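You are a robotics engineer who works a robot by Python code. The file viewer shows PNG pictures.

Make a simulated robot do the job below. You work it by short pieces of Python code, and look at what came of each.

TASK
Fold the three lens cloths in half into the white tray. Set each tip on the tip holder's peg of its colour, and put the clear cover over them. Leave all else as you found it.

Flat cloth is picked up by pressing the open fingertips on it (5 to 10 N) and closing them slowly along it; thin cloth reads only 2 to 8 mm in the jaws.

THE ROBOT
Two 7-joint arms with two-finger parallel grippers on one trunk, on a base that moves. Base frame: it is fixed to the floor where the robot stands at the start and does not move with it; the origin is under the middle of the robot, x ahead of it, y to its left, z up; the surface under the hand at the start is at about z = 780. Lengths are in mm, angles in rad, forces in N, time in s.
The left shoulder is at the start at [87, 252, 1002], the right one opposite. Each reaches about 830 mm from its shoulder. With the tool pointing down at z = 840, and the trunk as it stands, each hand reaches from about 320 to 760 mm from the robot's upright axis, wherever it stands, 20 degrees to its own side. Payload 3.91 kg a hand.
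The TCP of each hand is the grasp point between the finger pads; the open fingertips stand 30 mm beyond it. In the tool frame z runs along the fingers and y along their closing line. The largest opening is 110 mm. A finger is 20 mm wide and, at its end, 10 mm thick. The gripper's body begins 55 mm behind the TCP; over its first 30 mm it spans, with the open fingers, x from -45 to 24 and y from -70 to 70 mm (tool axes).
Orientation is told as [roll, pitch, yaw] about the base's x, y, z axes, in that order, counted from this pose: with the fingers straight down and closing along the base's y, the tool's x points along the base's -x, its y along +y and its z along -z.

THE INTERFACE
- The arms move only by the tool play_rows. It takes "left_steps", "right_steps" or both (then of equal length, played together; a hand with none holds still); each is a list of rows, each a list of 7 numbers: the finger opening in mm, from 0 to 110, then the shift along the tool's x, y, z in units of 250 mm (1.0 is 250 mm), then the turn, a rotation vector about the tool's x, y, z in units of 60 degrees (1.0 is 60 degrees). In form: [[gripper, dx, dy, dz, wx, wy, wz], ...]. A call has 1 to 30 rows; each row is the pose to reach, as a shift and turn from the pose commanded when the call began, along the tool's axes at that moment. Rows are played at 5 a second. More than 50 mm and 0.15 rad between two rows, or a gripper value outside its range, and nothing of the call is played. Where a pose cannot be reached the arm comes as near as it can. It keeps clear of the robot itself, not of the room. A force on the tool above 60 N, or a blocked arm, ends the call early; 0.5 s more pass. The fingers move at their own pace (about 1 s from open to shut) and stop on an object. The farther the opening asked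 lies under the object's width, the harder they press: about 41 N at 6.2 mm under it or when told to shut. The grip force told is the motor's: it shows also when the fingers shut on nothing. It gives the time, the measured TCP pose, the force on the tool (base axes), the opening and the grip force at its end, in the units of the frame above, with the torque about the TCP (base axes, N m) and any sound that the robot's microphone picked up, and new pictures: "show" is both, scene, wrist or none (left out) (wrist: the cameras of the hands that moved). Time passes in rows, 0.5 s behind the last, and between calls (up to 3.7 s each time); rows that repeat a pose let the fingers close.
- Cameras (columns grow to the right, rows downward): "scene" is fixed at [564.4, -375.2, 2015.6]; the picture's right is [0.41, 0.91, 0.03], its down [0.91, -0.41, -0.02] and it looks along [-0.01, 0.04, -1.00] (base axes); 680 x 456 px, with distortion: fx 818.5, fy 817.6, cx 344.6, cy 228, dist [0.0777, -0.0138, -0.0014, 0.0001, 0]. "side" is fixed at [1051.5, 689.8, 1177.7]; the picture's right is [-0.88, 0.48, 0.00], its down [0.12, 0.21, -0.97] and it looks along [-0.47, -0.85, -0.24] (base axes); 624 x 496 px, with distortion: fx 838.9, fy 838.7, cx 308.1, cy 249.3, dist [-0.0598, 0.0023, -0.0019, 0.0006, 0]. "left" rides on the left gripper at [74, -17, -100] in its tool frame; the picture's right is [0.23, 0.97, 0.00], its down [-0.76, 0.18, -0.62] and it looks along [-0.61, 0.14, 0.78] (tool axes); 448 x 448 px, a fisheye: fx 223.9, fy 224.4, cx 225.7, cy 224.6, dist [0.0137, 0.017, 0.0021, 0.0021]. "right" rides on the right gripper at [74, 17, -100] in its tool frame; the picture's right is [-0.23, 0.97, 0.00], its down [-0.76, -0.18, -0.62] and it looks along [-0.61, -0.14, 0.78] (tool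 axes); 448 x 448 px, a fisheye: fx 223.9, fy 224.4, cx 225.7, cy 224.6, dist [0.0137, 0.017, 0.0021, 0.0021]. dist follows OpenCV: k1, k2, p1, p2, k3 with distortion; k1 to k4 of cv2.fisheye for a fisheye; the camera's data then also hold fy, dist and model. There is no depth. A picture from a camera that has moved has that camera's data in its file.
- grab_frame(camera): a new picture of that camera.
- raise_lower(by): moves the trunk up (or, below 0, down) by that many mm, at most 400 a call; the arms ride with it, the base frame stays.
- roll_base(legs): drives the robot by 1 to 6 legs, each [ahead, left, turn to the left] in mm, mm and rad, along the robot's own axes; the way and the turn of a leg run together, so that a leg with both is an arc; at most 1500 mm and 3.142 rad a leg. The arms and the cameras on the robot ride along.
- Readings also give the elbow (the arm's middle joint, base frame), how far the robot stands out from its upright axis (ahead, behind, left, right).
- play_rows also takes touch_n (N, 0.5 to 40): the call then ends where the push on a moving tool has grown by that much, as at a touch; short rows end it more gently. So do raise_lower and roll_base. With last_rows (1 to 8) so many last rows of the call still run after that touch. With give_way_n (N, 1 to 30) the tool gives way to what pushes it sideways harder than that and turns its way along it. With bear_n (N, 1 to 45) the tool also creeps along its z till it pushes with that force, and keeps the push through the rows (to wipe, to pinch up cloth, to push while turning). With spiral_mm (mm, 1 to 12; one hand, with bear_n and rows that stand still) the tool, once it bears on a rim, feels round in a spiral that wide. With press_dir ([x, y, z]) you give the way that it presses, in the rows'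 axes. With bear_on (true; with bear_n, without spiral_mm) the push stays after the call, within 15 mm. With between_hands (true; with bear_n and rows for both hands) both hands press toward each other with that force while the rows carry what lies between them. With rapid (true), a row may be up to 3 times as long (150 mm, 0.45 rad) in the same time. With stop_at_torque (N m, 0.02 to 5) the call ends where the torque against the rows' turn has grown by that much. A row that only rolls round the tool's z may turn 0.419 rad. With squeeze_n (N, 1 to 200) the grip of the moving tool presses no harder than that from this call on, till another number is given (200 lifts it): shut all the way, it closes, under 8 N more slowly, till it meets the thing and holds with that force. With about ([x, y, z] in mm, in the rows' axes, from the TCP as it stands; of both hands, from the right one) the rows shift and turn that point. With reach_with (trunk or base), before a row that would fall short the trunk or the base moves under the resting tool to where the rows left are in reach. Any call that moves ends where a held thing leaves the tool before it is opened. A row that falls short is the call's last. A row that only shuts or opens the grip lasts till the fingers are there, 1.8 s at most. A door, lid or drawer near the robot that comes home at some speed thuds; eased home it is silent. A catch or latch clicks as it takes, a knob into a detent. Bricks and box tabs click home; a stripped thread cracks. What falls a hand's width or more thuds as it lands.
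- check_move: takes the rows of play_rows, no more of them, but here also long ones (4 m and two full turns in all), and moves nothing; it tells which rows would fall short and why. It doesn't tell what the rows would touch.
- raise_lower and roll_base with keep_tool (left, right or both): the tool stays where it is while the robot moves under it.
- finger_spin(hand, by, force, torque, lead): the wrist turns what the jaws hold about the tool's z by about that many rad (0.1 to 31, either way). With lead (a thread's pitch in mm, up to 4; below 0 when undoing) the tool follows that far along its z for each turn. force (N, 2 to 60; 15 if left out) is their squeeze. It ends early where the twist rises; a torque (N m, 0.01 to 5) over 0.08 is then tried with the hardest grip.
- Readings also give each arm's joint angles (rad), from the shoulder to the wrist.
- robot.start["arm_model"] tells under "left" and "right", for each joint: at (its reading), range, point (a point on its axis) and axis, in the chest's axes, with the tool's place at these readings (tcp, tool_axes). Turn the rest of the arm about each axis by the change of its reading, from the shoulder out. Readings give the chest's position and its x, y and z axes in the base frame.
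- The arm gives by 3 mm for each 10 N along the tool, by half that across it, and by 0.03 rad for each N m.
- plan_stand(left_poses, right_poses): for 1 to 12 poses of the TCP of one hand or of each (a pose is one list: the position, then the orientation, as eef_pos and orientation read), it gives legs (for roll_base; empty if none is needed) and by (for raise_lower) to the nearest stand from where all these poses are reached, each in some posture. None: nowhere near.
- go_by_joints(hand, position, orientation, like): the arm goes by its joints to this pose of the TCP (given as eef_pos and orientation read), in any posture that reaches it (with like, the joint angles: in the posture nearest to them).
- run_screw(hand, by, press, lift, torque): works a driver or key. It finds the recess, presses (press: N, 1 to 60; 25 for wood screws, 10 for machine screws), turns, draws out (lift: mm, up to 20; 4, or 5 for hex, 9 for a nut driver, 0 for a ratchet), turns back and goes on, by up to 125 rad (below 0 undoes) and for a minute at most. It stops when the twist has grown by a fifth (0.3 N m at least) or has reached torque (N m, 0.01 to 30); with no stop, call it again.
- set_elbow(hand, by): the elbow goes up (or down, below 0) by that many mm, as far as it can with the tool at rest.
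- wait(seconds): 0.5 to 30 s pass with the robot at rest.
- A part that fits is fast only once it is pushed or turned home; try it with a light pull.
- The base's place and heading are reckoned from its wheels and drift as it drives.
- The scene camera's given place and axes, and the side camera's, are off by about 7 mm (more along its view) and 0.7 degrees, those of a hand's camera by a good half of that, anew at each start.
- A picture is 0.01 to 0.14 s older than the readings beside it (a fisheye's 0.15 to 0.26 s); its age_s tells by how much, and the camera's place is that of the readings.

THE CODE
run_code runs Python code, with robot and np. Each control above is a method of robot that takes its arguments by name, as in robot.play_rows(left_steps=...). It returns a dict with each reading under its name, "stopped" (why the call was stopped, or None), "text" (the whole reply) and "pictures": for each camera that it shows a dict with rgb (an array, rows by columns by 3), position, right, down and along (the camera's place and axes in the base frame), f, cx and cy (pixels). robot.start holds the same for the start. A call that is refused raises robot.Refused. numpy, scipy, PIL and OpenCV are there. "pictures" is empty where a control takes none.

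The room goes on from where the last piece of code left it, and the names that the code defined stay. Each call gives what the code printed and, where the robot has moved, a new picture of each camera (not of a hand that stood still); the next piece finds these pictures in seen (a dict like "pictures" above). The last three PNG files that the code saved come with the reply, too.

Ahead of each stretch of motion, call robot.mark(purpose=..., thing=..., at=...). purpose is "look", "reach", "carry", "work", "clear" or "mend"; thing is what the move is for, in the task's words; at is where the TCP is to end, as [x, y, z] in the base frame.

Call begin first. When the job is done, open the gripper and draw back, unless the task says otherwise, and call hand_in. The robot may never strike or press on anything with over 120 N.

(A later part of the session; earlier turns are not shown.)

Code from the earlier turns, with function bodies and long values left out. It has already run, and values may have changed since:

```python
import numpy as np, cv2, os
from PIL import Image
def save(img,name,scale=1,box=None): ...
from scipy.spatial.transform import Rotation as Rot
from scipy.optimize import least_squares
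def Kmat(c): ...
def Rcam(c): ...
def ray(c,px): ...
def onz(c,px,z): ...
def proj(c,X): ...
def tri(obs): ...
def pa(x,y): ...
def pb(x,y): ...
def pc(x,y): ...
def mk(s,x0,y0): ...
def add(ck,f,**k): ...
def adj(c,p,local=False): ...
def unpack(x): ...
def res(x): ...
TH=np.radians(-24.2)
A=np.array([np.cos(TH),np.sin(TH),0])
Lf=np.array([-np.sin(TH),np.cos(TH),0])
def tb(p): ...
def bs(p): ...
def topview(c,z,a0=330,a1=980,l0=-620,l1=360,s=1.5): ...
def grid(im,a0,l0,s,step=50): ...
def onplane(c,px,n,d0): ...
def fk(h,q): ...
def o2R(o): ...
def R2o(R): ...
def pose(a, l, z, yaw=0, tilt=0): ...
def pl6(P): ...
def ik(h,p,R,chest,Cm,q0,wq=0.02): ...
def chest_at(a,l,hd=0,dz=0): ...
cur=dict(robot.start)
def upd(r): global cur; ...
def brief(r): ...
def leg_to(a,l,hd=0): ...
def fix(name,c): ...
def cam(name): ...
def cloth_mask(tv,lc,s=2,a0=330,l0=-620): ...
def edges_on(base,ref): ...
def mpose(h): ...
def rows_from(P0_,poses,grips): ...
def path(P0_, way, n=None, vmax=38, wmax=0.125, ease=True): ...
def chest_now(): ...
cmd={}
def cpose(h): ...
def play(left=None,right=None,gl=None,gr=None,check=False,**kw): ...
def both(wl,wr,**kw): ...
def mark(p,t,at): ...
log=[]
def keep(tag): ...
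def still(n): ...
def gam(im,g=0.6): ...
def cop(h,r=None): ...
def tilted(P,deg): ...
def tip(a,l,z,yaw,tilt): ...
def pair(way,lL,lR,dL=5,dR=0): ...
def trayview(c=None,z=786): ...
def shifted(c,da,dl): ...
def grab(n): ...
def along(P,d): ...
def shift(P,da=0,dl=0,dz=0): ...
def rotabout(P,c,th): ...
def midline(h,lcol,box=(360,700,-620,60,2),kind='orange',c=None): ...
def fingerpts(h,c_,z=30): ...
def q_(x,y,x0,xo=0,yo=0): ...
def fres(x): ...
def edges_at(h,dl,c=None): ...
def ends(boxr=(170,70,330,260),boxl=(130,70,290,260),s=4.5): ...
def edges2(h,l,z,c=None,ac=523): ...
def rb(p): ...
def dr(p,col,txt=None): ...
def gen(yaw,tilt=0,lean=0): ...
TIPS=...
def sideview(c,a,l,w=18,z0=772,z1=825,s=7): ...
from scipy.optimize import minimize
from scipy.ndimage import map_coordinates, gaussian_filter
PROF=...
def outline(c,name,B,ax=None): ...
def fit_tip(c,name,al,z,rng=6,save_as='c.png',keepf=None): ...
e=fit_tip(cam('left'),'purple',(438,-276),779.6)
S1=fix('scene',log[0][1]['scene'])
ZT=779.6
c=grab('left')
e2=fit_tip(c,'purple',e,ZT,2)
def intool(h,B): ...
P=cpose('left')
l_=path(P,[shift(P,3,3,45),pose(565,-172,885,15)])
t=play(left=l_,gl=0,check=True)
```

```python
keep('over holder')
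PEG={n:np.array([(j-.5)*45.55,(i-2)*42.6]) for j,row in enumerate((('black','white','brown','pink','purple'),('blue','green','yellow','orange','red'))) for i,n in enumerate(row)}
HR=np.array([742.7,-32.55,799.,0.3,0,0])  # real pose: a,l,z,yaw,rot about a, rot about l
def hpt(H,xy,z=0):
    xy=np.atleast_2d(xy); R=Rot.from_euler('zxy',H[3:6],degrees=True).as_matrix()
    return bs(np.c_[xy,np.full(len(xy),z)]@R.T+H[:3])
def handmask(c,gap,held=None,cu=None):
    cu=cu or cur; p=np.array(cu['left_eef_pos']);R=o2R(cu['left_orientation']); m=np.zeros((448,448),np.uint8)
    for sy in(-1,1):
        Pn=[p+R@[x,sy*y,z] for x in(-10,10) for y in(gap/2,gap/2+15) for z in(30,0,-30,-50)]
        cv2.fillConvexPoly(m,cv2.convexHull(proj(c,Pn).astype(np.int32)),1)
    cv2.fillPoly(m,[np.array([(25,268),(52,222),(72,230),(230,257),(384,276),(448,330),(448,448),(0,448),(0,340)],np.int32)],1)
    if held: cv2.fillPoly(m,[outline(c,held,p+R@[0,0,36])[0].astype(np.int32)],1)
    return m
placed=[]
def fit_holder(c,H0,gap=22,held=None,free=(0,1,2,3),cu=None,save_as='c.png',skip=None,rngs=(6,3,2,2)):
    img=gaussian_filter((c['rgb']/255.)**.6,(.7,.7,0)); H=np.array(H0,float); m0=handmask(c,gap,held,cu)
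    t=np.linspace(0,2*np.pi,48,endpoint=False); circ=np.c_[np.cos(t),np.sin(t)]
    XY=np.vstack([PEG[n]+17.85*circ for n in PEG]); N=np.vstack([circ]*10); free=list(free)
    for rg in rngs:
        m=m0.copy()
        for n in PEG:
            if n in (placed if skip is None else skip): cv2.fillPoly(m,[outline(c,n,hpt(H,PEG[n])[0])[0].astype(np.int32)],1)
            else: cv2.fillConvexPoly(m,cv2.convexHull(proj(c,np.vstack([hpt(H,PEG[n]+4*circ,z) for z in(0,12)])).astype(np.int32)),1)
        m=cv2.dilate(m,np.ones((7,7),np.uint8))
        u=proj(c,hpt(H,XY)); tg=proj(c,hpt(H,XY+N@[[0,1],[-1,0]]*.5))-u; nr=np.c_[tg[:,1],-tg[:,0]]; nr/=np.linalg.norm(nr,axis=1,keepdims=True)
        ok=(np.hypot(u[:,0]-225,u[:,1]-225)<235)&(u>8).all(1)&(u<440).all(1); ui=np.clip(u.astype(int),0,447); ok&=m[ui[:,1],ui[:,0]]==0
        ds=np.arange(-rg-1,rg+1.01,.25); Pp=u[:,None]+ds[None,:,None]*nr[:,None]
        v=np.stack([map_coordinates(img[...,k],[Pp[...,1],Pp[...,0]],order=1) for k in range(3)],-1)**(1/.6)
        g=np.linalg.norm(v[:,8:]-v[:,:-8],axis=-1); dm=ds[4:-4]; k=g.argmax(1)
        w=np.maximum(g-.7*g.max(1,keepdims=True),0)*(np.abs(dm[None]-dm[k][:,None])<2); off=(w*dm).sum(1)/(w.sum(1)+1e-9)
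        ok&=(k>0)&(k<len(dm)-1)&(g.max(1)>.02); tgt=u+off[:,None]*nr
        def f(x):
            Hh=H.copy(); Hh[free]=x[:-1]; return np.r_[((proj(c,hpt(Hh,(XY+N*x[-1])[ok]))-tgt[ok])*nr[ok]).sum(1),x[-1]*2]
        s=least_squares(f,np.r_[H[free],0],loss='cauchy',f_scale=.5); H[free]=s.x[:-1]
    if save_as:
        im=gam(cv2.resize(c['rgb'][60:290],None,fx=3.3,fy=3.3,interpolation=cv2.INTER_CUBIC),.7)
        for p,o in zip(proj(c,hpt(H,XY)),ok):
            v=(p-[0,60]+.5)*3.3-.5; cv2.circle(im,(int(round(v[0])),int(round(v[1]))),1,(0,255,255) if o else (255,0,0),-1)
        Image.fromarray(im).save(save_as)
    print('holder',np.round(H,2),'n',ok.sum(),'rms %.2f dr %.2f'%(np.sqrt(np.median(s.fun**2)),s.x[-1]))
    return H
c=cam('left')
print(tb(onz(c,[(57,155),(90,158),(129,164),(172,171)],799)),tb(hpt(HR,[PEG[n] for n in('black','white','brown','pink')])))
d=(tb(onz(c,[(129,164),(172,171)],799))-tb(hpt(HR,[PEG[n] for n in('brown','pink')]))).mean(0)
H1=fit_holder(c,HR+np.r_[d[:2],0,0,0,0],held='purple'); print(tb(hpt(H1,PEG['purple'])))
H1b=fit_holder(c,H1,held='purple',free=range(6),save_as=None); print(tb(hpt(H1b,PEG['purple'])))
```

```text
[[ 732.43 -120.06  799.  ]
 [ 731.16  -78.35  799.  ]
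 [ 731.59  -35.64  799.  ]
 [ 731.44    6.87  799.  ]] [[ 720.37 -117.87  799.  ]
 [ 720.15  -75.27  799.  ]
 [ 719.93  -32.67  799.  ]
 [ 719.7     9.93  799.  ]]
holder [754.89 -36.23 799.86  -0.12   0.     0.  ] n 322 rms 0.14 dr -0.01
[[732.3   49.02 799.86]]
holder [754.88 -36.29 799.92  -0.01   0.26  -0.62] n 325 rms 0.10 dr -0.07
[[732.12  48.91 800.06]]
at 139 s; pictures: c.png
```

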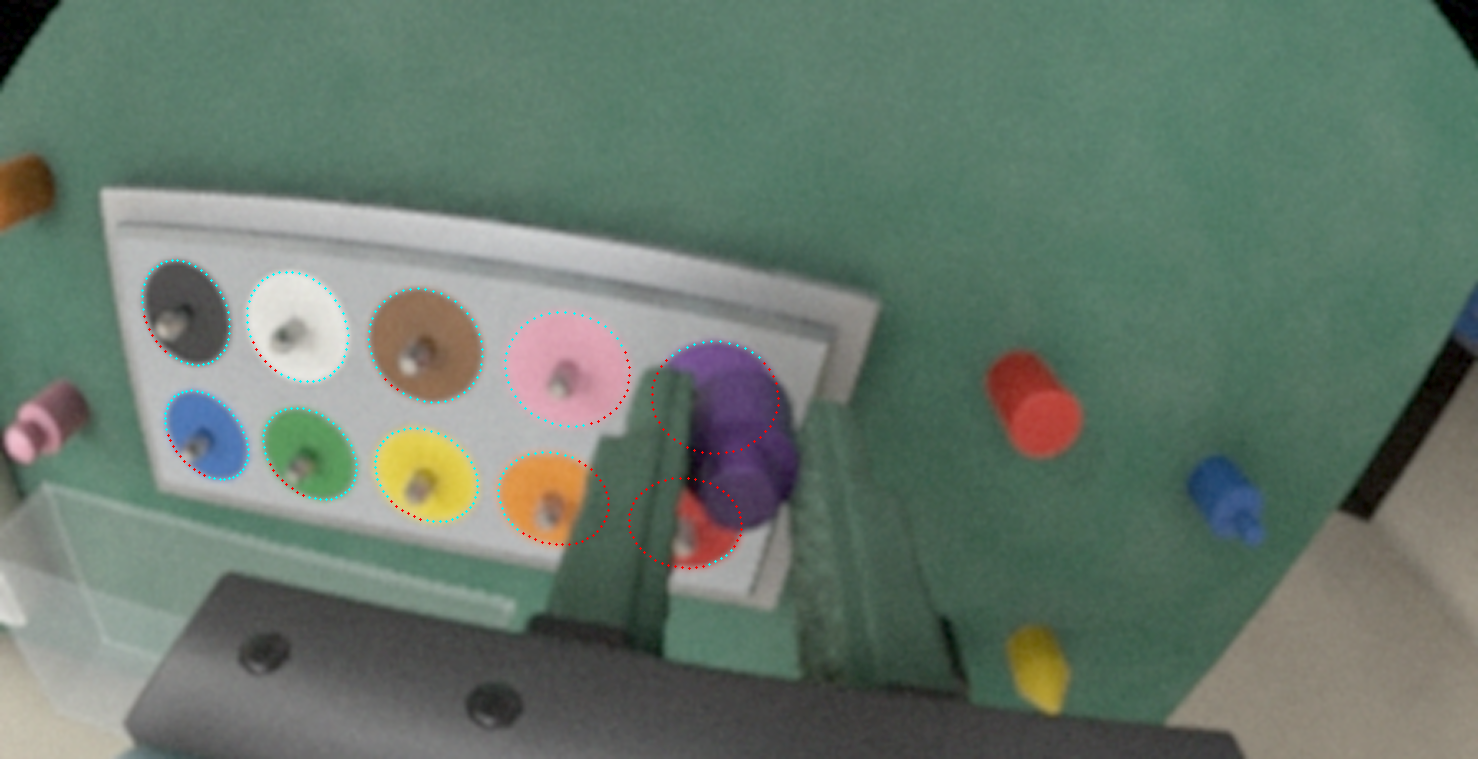

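```python
INH=np.array([0.95,0,36.2])
def place_pose(H,n,dz,inh,yaw=0):
    B=hpt(H,PEG[n])[0]+[0,0,dz]; R=pose(0,0,0,yaw)[1]; return B-R@inh,R
P=place_pose(H1,'purple',16,INH)
r=play(left=path(cpose('left'),[shift(P,0,0,10),P],vmax=14),gl=0)
c=grab('left'); H2=fit_holder(c,H1,held='purple')
def base_now(inh): p,R=mpose('left'); return tb(p+R@inh)
print('peg',tb(hpt(H2,PEG['purple']))[0],'tip',base_now(INH))
sd=grab('side'); pg=tb(hpt(HR,PEG['purple']))[0]
def sidecheck(n,name='a.png'):
    pg=tb(hpt(HR,PEG[n]))[0]; im=sideview(grab('side'),pg[0],pg[1],w=30,z0=785,z1=850,s=10)
    for d in(-11,0,11): im[::6,int((30+d)*10)]=(255,255,0)
    Image.fromarray(im).save(name)
sidecheck('purple')
```

```text
t=140.8 stopped=None
 left tb=[733.3  49.7 851.4] o=[  0.1  -0.2 -24.1] F=[-0.2 -0.2  0.1] gap=21.4 gf=12.1 q=[2.358, 0.918, -1.655, 1.932, 1.676, -1.58, 1.278]
 right tb=[ 512.1 -472.7  929.6] o=[ 0.  0. 11.] F=[ 0.2 -0.  -0.1] gap=40.1 gf=0.0 q=[2.543, 1.159, -1.583, 2.136, 1.857, -1.752, 0.122]
holder [755.42 -34.97 796.68  -0.18   0.     0.  ] n 346 rms 0.14 dr 0.02
peg [732.9   50.3  796.68] tip [732.45  49.73 815.2 ]
at 141 s; pictures: scene, left, side, c.png, a.png
```

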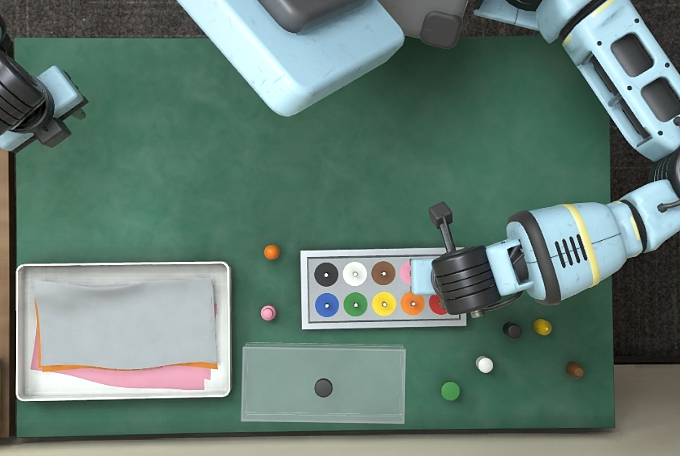

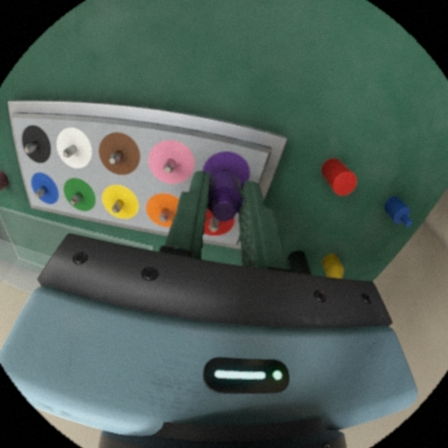

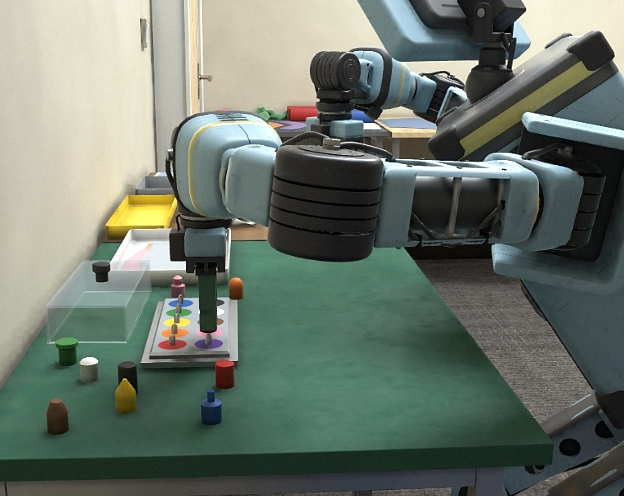

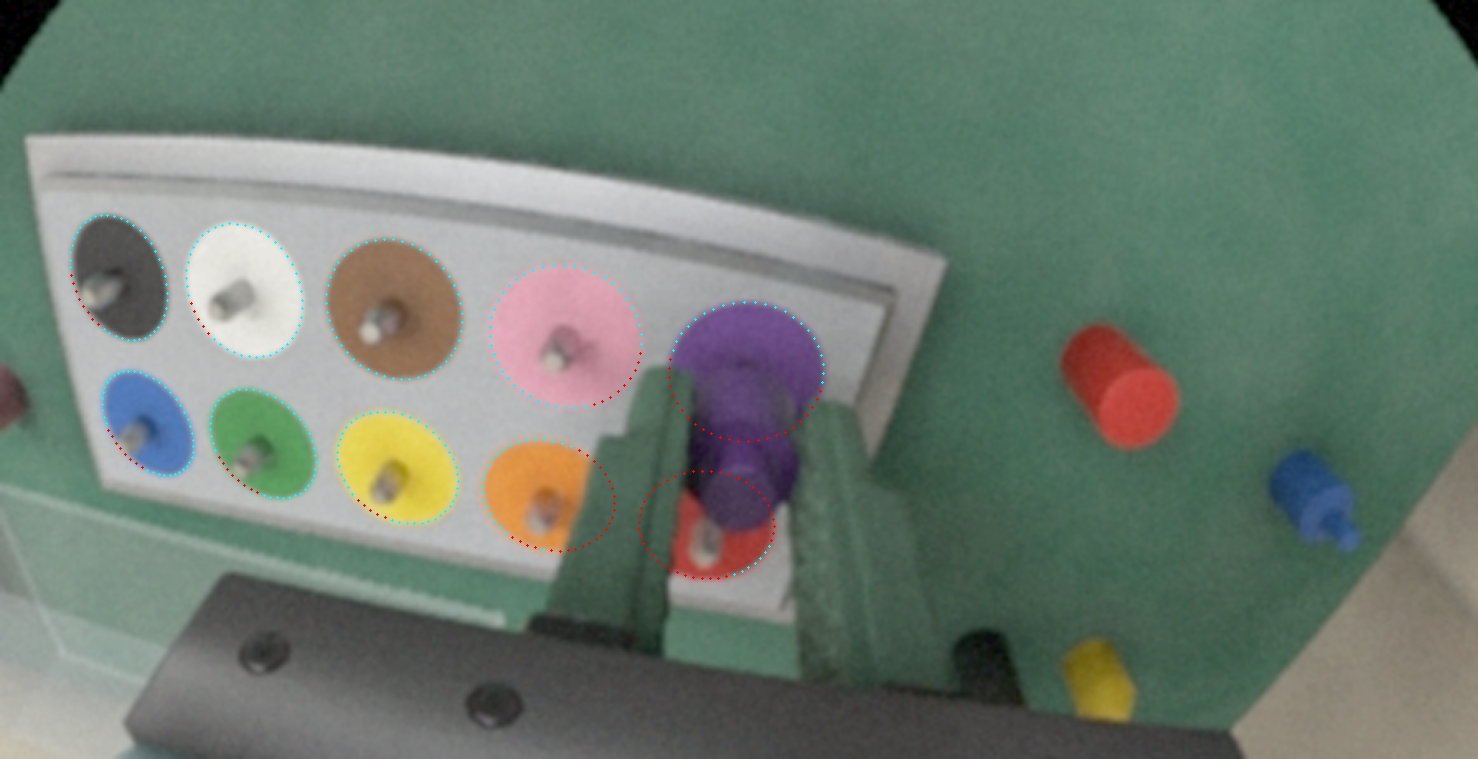

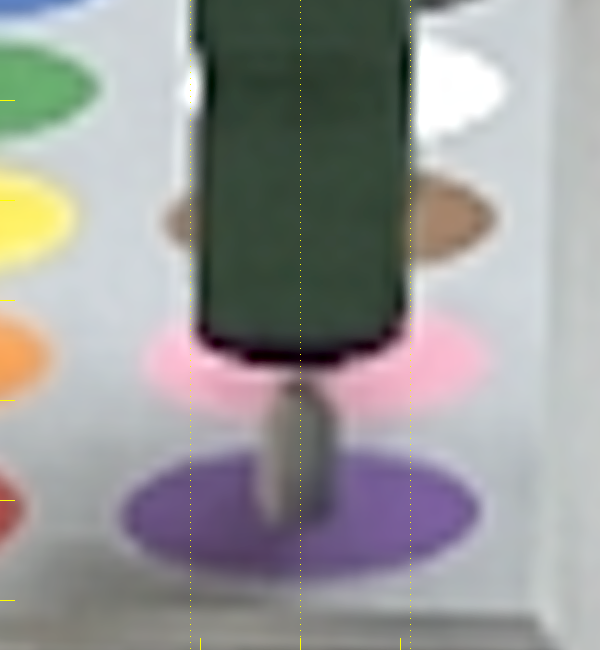

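```python
P=cpose('left'); tgt=tb(hpt(H2,PEG['purple']))[0]; b=base_now(INH); d=tgt-b
l_=[shift(P,.2,d[1],dz) for dz in(-3,-7,-11,-14,-16.5,-18.5,-20,-21)]
r=play(left=l_,gl=0,touch_n=3); print(base_now(INH)-tgt,r['left_ft_torque']); print([l for l in r['text'].split('\n') if 'sound' in l or 'heard' in l])
sidecheck('purple')
```

```text
t=142.9 stopped=stopped in row 8 (left hand): the force on the tool changed by as much as was asked; the commanded pose now lies on the row's line, as far along as the tool got
 left tb=[733.2  50.5 833.3] o=[  0.1  -0.3 -24.1] F=[0.1 0.1 0.6] gap=21.4 gf=12.7 q=[2.321, 0.923, -1.665, 1.939, 1.641, -1.552, 1.279]
 right tb=[ 512.  -472.7  929.7] o=[ 0.  0. 11.] F=[ 0.   0.  -0.2] gap=40.1 gf=0.1 q=[2.543, 1.159, -1.583, 2.136, 1.857, -1.752, 0.122]
[-0.44  0.28  0.42] [0.02, -0.02, 0.0]
[]
at 143 s; pictures: scene, left, side, a.png
```

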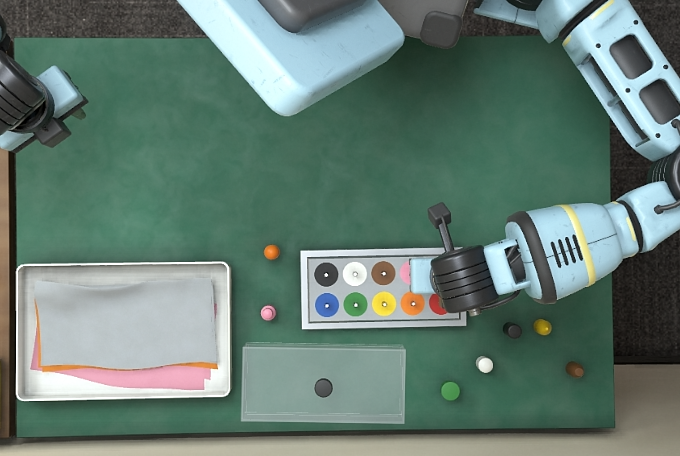

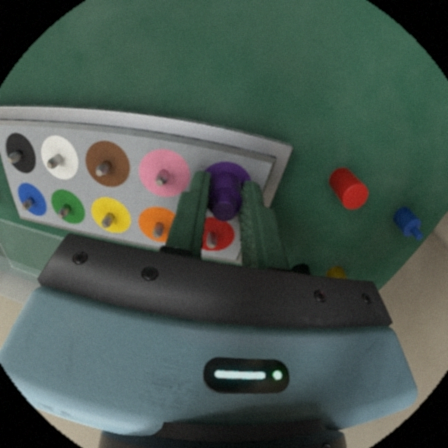

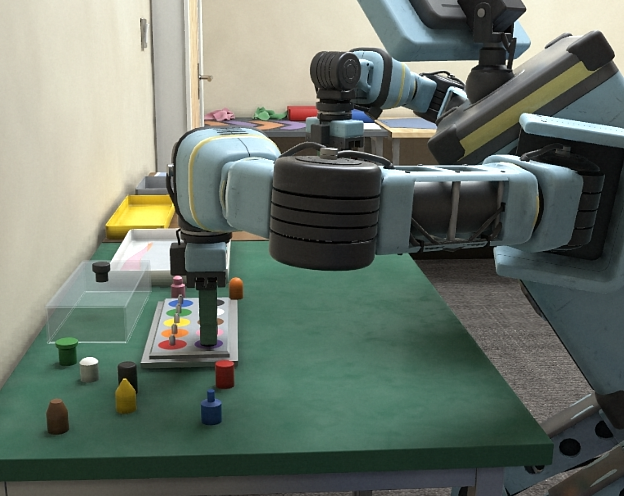

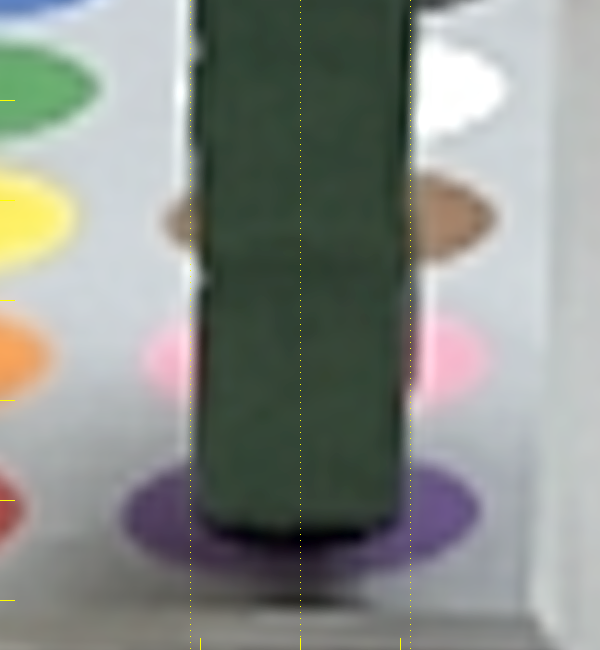

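```python
for n in TIPS:
    if n!='purple': TIPS[n]=tuple(fit_tip(S1,n,TIPS[n][:2],780.3,2,None))+(TIPS[n][2],)
HT=H2.copy()
def told(al,H=None,z=780.3):
    H=HT if H is None else H
    loc=Rot.from_euler('z',-HR[3],degrees=True).apply(np.array([al[0],al[1],z])-HR[:3])
    return tb(hpt(H,loc[:2],loc[2]))[0]
YAW=0
def release_and_reach(prev,nxt,gopen=36,rel=28):
    placed.append(prev); cmd.clear(); P=cpose('left')
    mark('clear',prev+' tip',shift(P,0,0,50)[0])
    r=play(left=[P,shift(P,0,0,10),shift(P,0,0,32)],gl=rel)
    t_=told(TIPS[nxt]); mark('reach',nxt+' tip',bs([t_[0],t_[1],t_[2]+36]))
    p=tb(cpose('left')[0]); dist=np.hypot(*(t_[:2]-p[:2])); u=(t_[:2]-p[:2])/dist
    w=[pose(*(p[:2]+u*min(25,dist*.25)),884,YAW),pose(*(t_[:2]-u*min(25,dist*.25)),880,YAW),pose(t_[0],t_[1],853,YAW)]
    l_=path(cpose('left'),w); g=[rel]+[gopen]*(len(l_)-1)
    t=robot.check_move(left_steps=rows_from(cpose('left'),l_,g))['text']
    assert 'every row' in t,t
    return play(left=l_,gl=g)
def measure_tip(n,gap,guess=None,rng=4,name='c.png',hname=None):
    c=grab('left'); t_=told(TIPS[n])
    try:
        Hh=fit_holder(c,HT,gap=gap,save_as=None); Hh=fit_holder(c,Hh,gap=gap,free=range(6),save_as=hname,rngs=(2,2)); t2=told(TIPS[n],Hh)
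    except Exception as ex: print(ex); t2=t_
    z=t2[2] if abs(t2[2]-t_[2])<3.5 else t_[2]
    m=cv2.dilate(handmask(c,gap),np.ones((5,5),np.uint8))
    e=fit_tip(c,n,t2[:2] if guess is None else guess,z,rng,name,keepf=lambda u:m[u[:,1].astype(int),u[:,0].astype(int)]==0)
    print(n,'expected',t_,'by holder',t2,'by outline',e)
    return np.r_[e,z],t2
r=release_and_reach('purple','red')
e,t2=measure_tip('red',36,hname='b.png')
```

```text
t=144.2 stopped=None
 left tb=[733.9  50.  865.6] o=[  0.1   0.2 -24.1] F=[-0.  -0.2 -0.3] gap=28.2 gf=0.2 q=[2.365, 0.916, -1.621, 1.918, 1.7, -1.618, 1.271]
 right tb=[ 512.1 -472.7  929.6] o=[ 0.  0. 11.] F=[ 0.1 -0.1 -0.2] gap=40.1 gf=0.1 q=[2.543, 1.159, -1.583, 2.136, 1.857, -1.752, 0.122]
t=145.6 stopped=None
 left tb=[712.1 142.6 852.9] o=[  0.1   0.2 -24.1] F=[-0.2 -0.2  0. ] gap=36.4 gf=0.1 q=[2.363, 1.204, -1.639, 2.063, 1.67, -1.625, 1.127]
 right tb=[ 512.1 -472.7  929.6] o=[ 0.1  0.  11. ] F=[-0.1 -0.   0.1] gap=40.1 gf=0.1 q=[2.541, 1.161, -1.583, 2.138, 1.857, -1.752, 0.122]
holder [755.12 -32.97 796.79  -0.29   0.     0.  ] n 273 rms 0.14 dr -0.03
holder [755.1  -32.88 796.78  -0.13   0.27  -0.59] n 274 rms 0.11 dr -0.09
red expected [711.85 142.89 777.98] by holder [711.57 145.03 778.46] by outline [711.76 144.6 ]
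at 146 s; pictures: scene, left, side, b.png, c.png
```

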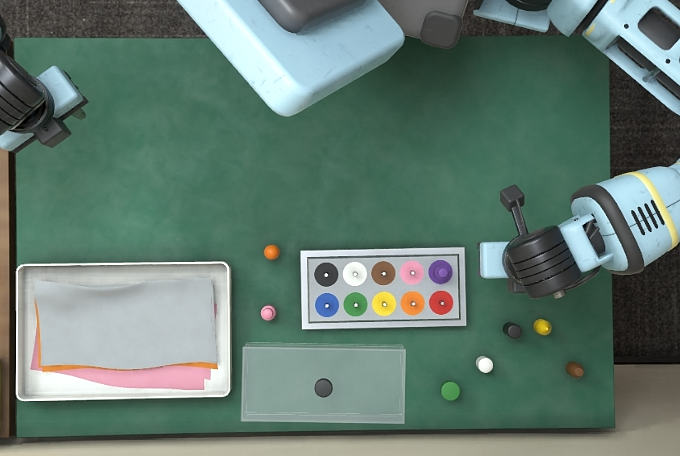

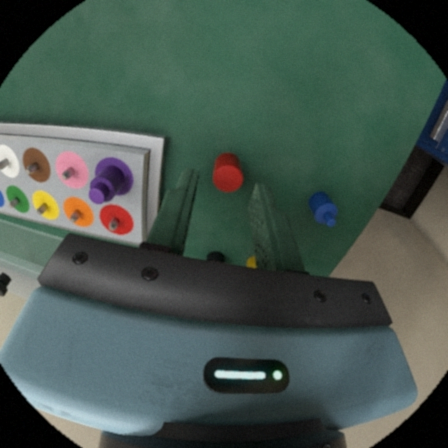

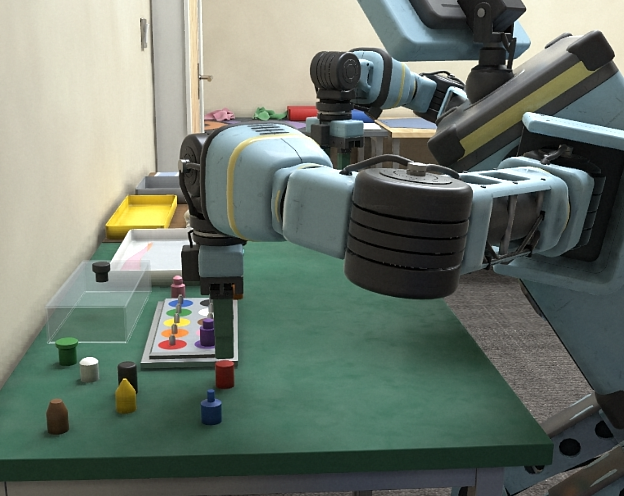

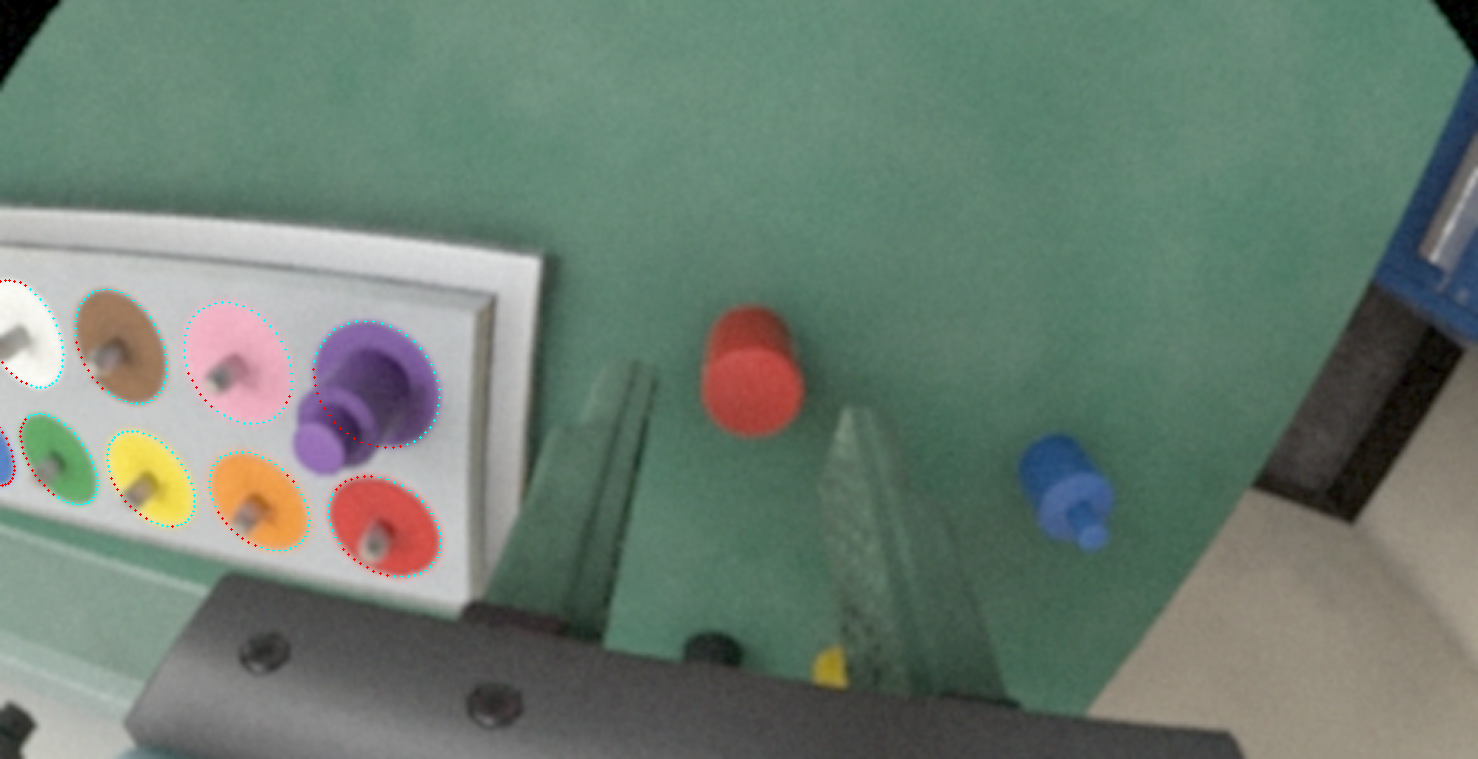

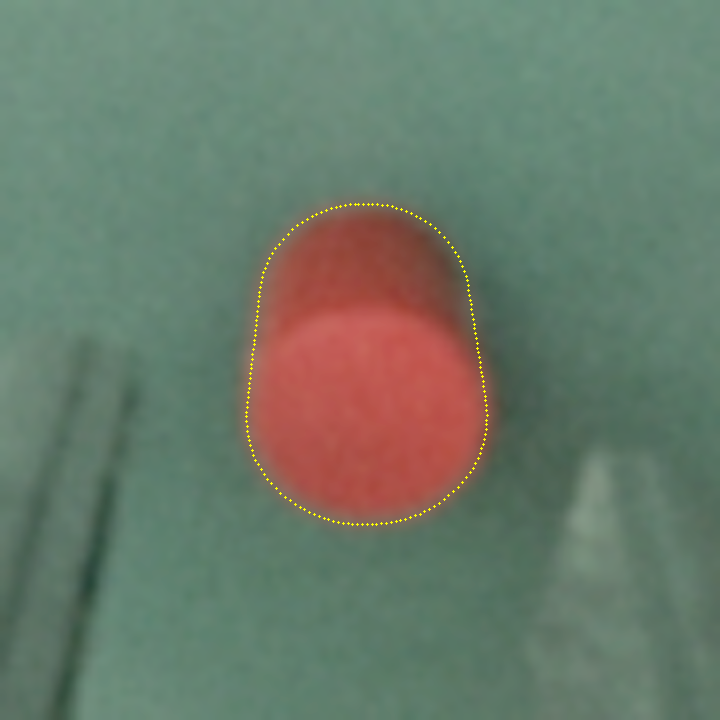

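```python
def grasp(n,e,gopen=36):
    global INH
    r=play(left=path(cpose('left'),[pose(e[0],e[1],e[2]+55,YAW),pose(e[0],e[1],e[2]+36,YAW)],vmax=20),gl=gopen)
    assert r['stopped'] is None
    e2,t2=measure_tip(n,gopen,guess=e[:2],rng=1.5,name=None)
    INH=intool('left',bs(e2)); print('in hand',INH); INH[1]=0
    r=play(left=[cpose('left')]*2,gl=0,squeeze_n=15)
    assert 19<r['left_finger_gap']<30
def carry(n,zc=884):
    global HT
    P=place_pose(HT,n,16,INH,YAW); t_=tb(P[0]); p=tb(cpose('left')[0]); dist=np.hypot(*(t_[:2]-p[:2])); u=(t_[:2]-p[:2])/dist
    mark('carry',n+' tip',P[0]-[0,0,16])
    w=[pose(p[0],p[1],858,YAW),pose(*(p[:2]+u*min(25,dist*.25)),zc,YAW),pose(*(t_[:2]-u*min(18,dist*.25)),zc,YAW),shift(P,0,0,14),P]
    l_=path(cpose('left'),w,vmax=34)
    t=robot.check_move(left_steps=rows_from(cpose('left'),l_,[0]*len(l_)))['text']; assert 'every row' in t,t
    r=play(left=l_,gl=0); assert r['stopped'] is None
    c=grab('left'); HT=fit_holder(c,HT,gap=r['left_finger_gap'],held=n,save_as='b.png')
    H6=fit_holder(c,HT,gap=r['left_finger_gap'],held=n,save_as=None,free=range(6),rngs=(2,2))
    d=tb(hpt(H6,PEG[n]))[0]-base_now(INH); print('peg minus tip',d,'(4 dof)',tb(hpt(HT,PEG[n]))[0]-base_now(INH)); sidecheck(n)
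    return d
grasp('red',e); d=carry('red')
```

```text
t=146.7 stopped=None
 left tb=[712.2 144.2 814.2] o=[ -0.3   0.3 -24.1] F=[-0.1 -0.1  0. ] gap=36.4 gf=0.1 q=[2.281, 1.215, -1.663, 2.072, 1.599, -1.545, 1.122]
 right tb=[ 512.  -472.6  929.7] o=[ 0.  0. 11.] F=[0.  0.  0.1] gap=40.1 gf=0.0 q=[2.543, 1.159, -1.583, 2.138, 1.857, -1.752, 0.122]
holder [754.57 -34.04 795.61  -0.21   0.     0.  ] n 145 rms 0.17 dr -0.05
holder [754.33 -33.65 795.77  -0.07   0.46  -0.43] n 144 rms 0.10 dr -0.09
red expected [711.85 142.89 777.98] by holder [710.55 144.27 778.18] by outline [710.75 143.24]
in hand [ 1.24 -0.79 36.03]
t=148.6 stopped=None
 left tb=[712.2 144.1 814.3] o=[ -0.3   0.3 -24.1] F=[-0.1 -0.4  0.1] gap=21.4 gf=12.2 q=[2.281, 1.215, -1.663, 2.072, 1.599, -1.545, 1.122]
 right tb=[ 512.  -472.6  929.7] o=[ 0.  0. 11.] F=[ 0.2 -0.   0. ] gap=40.1 gf=0.1 q=[2.541, 1.161, -1.583, 2.138, 1.857, -1.752, 0.122]
t=150.6 stopped=None
 left tb=[780.2  49.7 848. ] o=[ -0.3   0.3 -24.1] F=[-0.3 -0.1 -0.1] gap=21.4 gf=12.2 q=[2.316, 0.859, -1.628, 1.733, 1.662, -1.59, 1.141]
 right tb=[ 512.  -472.5  929.7] o=[ 0.  0. 11.] F=[ 0.2 -0.1 -0.1] gap=40.1 gf=0.0 q=[2.543, 1.159, -1.583, 2.138, 1.857, -1.752, 0.122]
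holder [755.86 -34.75 794.94  -0.19   0.     0.  ] n 392 rms 0.14 dr 0.05
holder [755.8  -34.76 795.07  -0.11   0.29  -0.43] n 391 rms 0.10 dr 0.02
peg minus tip [ -0.03   0.89 -16.3 ] (4 dof) [  0.14   0.87 -17.04]
at 151 s; pictures: scene, left, side, b.png, a.png
```

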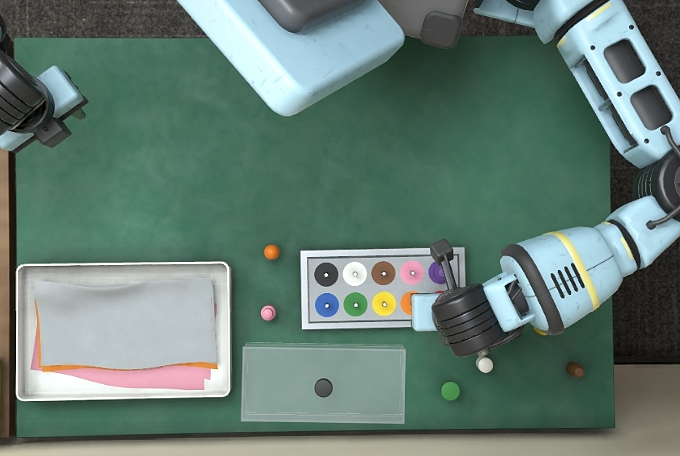

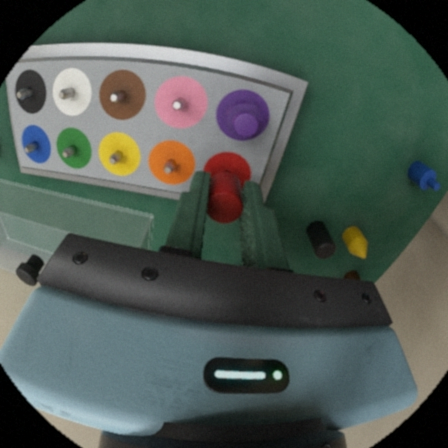

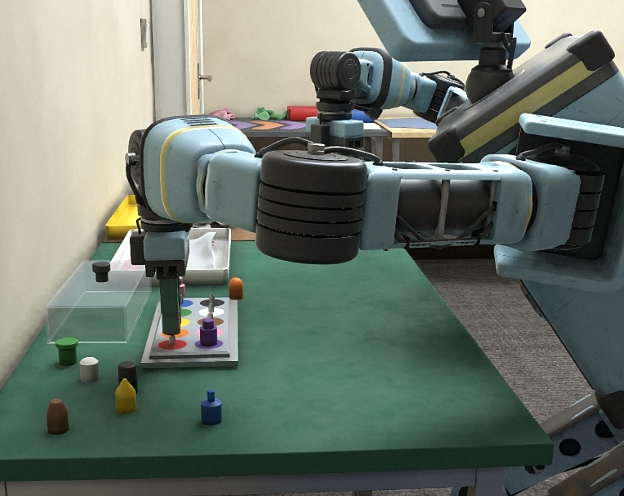

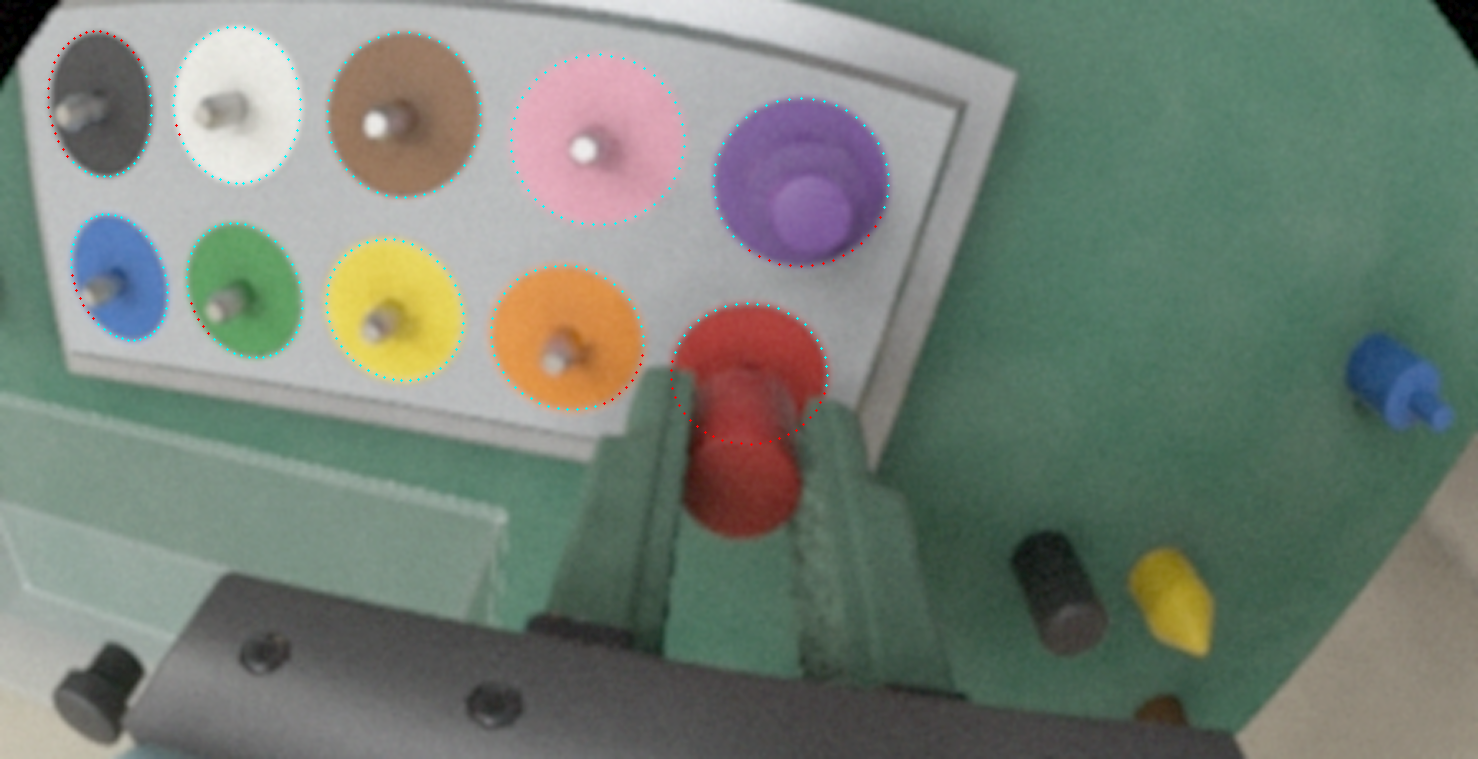

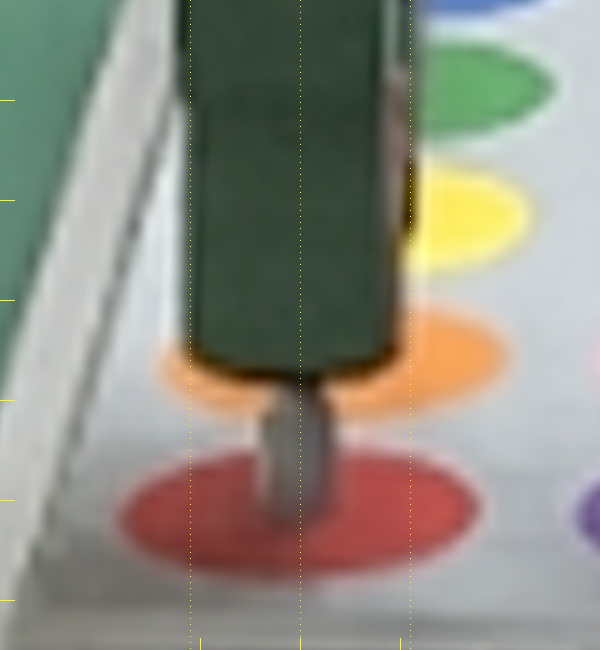

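```python
def insert(n,d):
    P=cpose('left'); z0=base_now(INH)[2]; D_=d[2]
    l_=[shift(P,d[0],d[1],dz) for dz in(-1.5,-5,-9,D_+4,D_+1.5,D_-.5,D_-2,D_-3)]
    r=play(left=l_,gl=0,touch_n=3); left=base_now(INH)[2]-z0-D_
    print(n,'height over disc %.1f'%left)
    return r['stopped'] is not None and -2.5<left<2
ok=insert('red',d+[-.3,0,0])
if ok:
    r=release_and_reach('red','green',gopen=42)
    e,t2=measure_tip('green',42,hname='b.png')
```

```text
t=151.9 stopped=stopped in row 4 (left hand): the force on the tool changed by as much as was asked; the commanded pose now lies on the row's line, as far along as the tool got
 left tb=[779.5  50.9 842.7] o=[ -0.3   0.2 -24.1] F=[-0.1 -0.  -0.3] gap=21.4 gf=12.0 q=[2.304, 0.866, -1.628, 1.74, 1.653, -1.583, 1.141]
 right tb=[ 512.  -472.8  929.7] o=[ 0.  0. 11.] F=[ 0.2 -0.   0. ] gap=40.1 gf=0.0 q=[2.543, 1.161, -1.583, 2.138, 1.857, -1.752, 0.122]
red height over disc 11.0
at 152 s; pictures: scene, left, side
```

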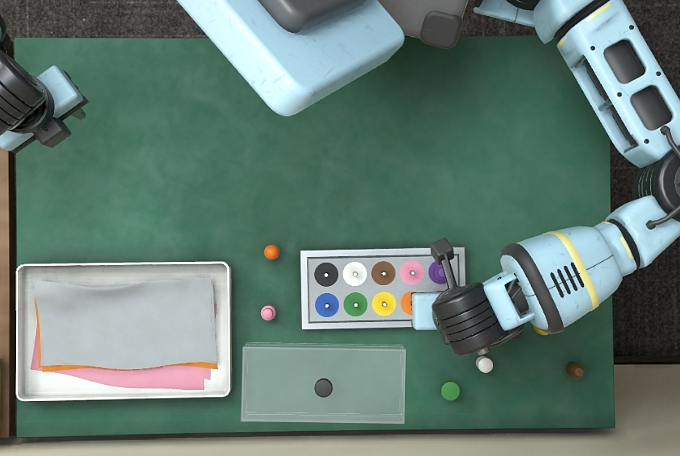

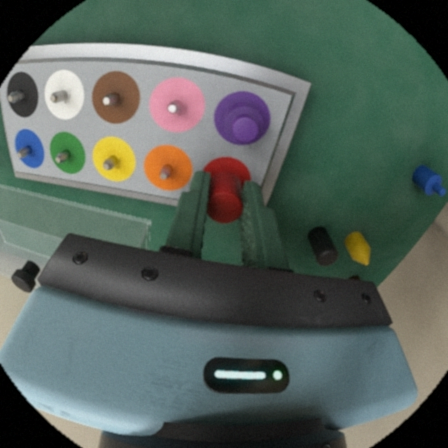

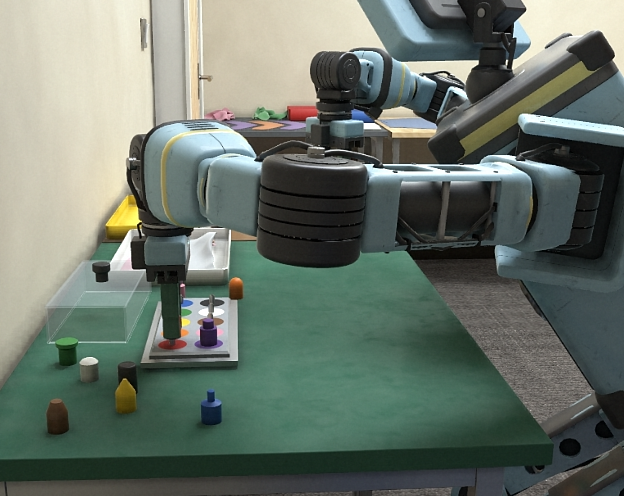

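```python
c=grab('left'); H6=fit_holder(c,HT,gap=21.4,held='red',save_as=None,free=range(6))
print('peg minus tip',tb(hpt(H6,PEG['red']))[0]-base_now(INH)); sidecheck('red')
def heldview(n,inh,H,name='c.png'):
    c=grab('left'); p,R=mpose('left'); u,_=outline(c,n,p+R@inh); x0,y0=180,145; s=9
    im=gam(cv2.resize(c['rgb'][y0:y0+90,x0:x0+90],None,fx=s,fy=s,interpolation=cv2.INTER_CUBIC),.55)
    for q in u: v=(q-[x0,y0]+.5)*s-.5; cv2.circle(im,(int(round(v[0])),int(round(v[1]))),1,(255,255,0),-1)
    t=np.linspace(0,2*np.pi,60); circ=np.c_[np.cos(t),np.sin(t)]
    for q in proj(c,hpt(H,PEG[n]+17.85*circ)): v=(q-[x0,y0]+.5)*s-.5; cv2.circle(im,(int(round(v[0])),int(round(v[1]))),1,(0,255,255),-1)
    Image.fromarray(im).save(name)
heldview('red',INH,H6)
p,R=mpose('left'); g=tb(p+R@INH); e3=fit_tip(c,'red',g[:2],g[2],1.5,None); print('held fit',intool('left',bs([e3[0],e3[1],g[2]])))
```

```text
holder [755.92 -34.37 798.3   -0.07   0.36  -0.35] n 376 rms 0.10 dr 0.02
peg minus tip [ 0.61  0.06 -7.69]
held fit [ 0.24 -0.22 36.03]
at 152 s; pictures: a.png, c.png
```

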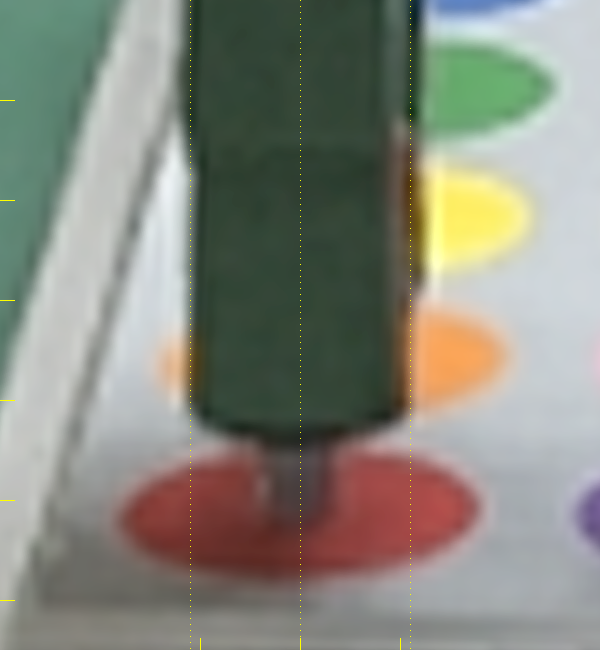

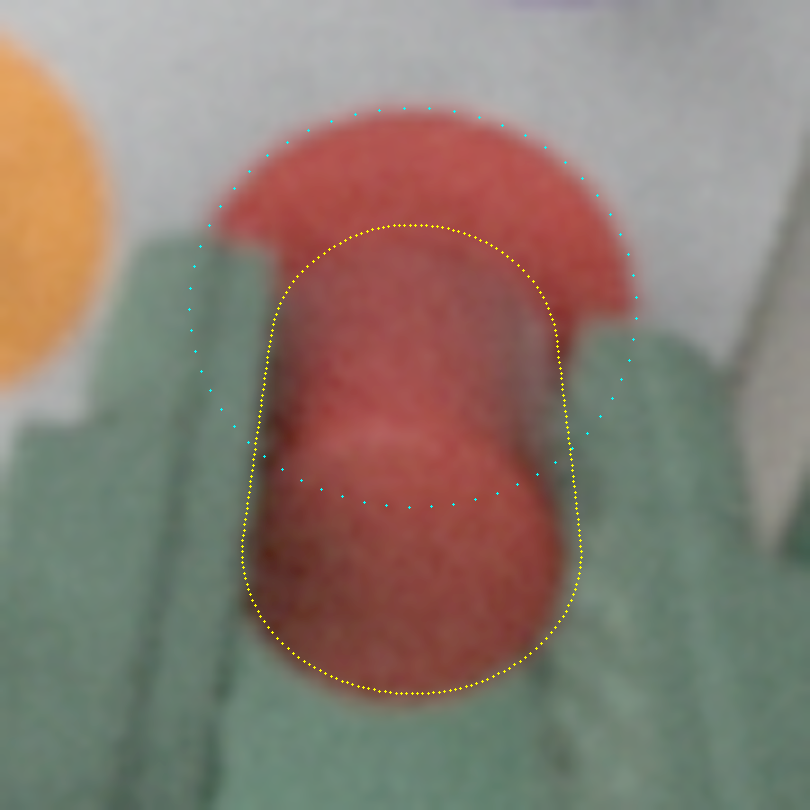

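```python
for k in range(4):
    rr=robot.grab_frame(camera='left'); c=fix('left',rr['pictures']['left']); print(c['age_s'],tb(c['position']),[x for x in rr.keys() if x!='pictures'][:6],rr['text'][:80])
    H6=fit_holder(c,HT,gap=21.4,held='red',save_as=None,free=range(6))
r=upd(robot.wait(seconds=0.5)); brief(r)
c=grab('left'); H6=fit_holder(c,HT,gap=21.4,held='red',save_as=None,free=range(6))
```

```text
0.166 [707.49  34.76 943.43] ['stopped', 'text', 'taken'] taken
holder [755.92 -34.37 798.3   -0.07   0.36  -0.34] n 376 rms 0.10 dr 0.02
0.166 [707.49  34.76 943.43] ['stopped', 'text', 'taken'] taken
holder [755.93 -34.38 798.29  -0.08   0.36  -0.33] n 376 rms 0.10 dr 0.02
0.166 [707.49  34.76 943.43] ['stopped', 'text', 'taken'] taken
holder [755.92 -34.37 798.3   -0.07   0.37  -0.36] n 376 rms 0.10 dr 0.02
0.166 [707.49  34.76 943.43] ['stopped', 'text', 'taken'] taken
holder [755.92 -34.38 798.3   -0.07   0.36  -0.33] n 376 rms 0.10 dr 0.03
t=152.4 stopped=None
 left tb=[779.6  51.1 842.7] o=[ -0.3   0.3 -24.1] F=[-0.2 -0.1  0. ] gap=21.4 gf=12.5 q=[2.304, 0.866, -1.628, 1.74, 1.653, -1.583, 1.141]
 right tb=[ 512.1 -472.7  929.7] o=[ 0.  0. 11.] F=[ 0.3  0.  -0.2] gap=40.1 gf=0.1 q=[2.543, 1.161, -1.583, 2.136, 1.857, -1.752, 0.122]
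holder [755.8  -34.47 798.39  -0.08   0.36  -0.36] n 378 rms 0.09 dr 0.02
at 152 s; pictures: scene, side
```

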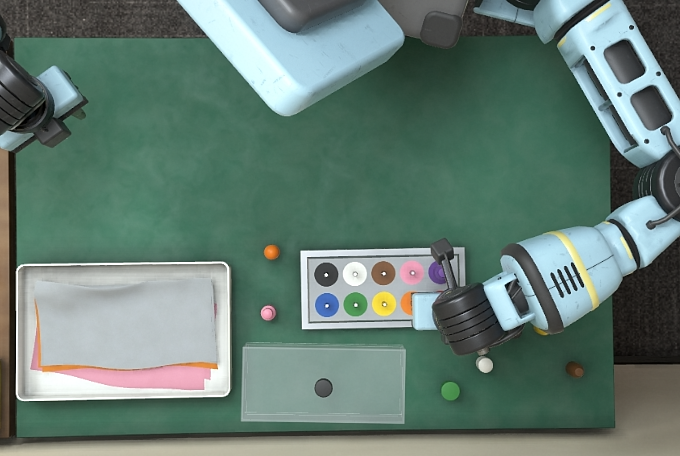

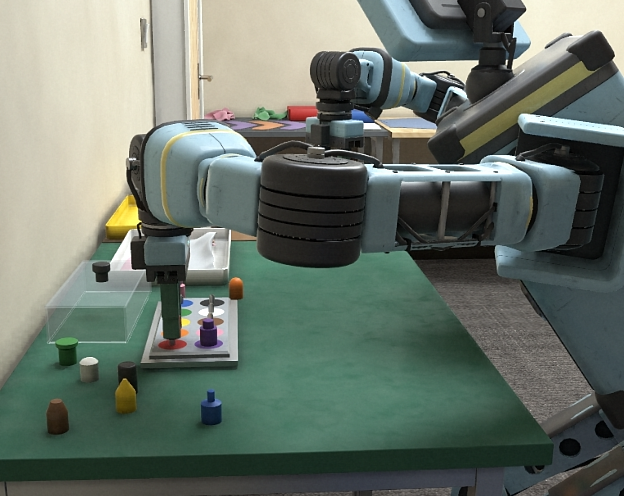

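```python
HT=fit_holder(c,HT,gap=21.4,held='red',save_as=None)
INH=np.array([1.15,0,34.5]); d=tb(hpt(H6,PEG['red']))[0]-base_now(INH); print(d)
P=cpose('left'); z0=base_now(INH)[2]
l_=[shift(P,d[0],d[1],dz) for dz in(0,-2,-4.5,-7,-9,-10.5,-12,-13)]
r=play(left=l_,gl=0,touch_n=6); print(base_now(INH)[2]-z0-d[2],r['left_ft_torque']); sidecheck('red')
```

```text
holder [755.87 -34.47 798.21  -0.16   0.     0.  ] n 378 rms 0.14 dr 0.04
[ 0.44 -0.18 -9.13]
t=155.0 stopped=stopped in row 8 (left hand): the force on the tool changed by as much as was asked; the commanded pose now lies on the row's line, as far along as the tool got
 left tb=[779.7  51.  832.2] o=[ -0.2   0.2 -24.1] F=[-0.   0.5  0.3] gap=21.4 gf=12.2 q=[2.283, 0.866, -1.63, 1.742, 1.635, -1.567, 1.141]
 right tb=[ 512.  -472.7  929.7] o=[ 0.  0. 11.] F=[ 0.   0.2 -0.1] gap=40.1 gf=0.1 q=[2.543, 1.161, -1.583, 2.136, 1.857, -1.752, 0.122]
-1.3741179867001847 [0.04, -0.04, -0.01]
at 155 s; pictures: scene, left, side, a.png
```

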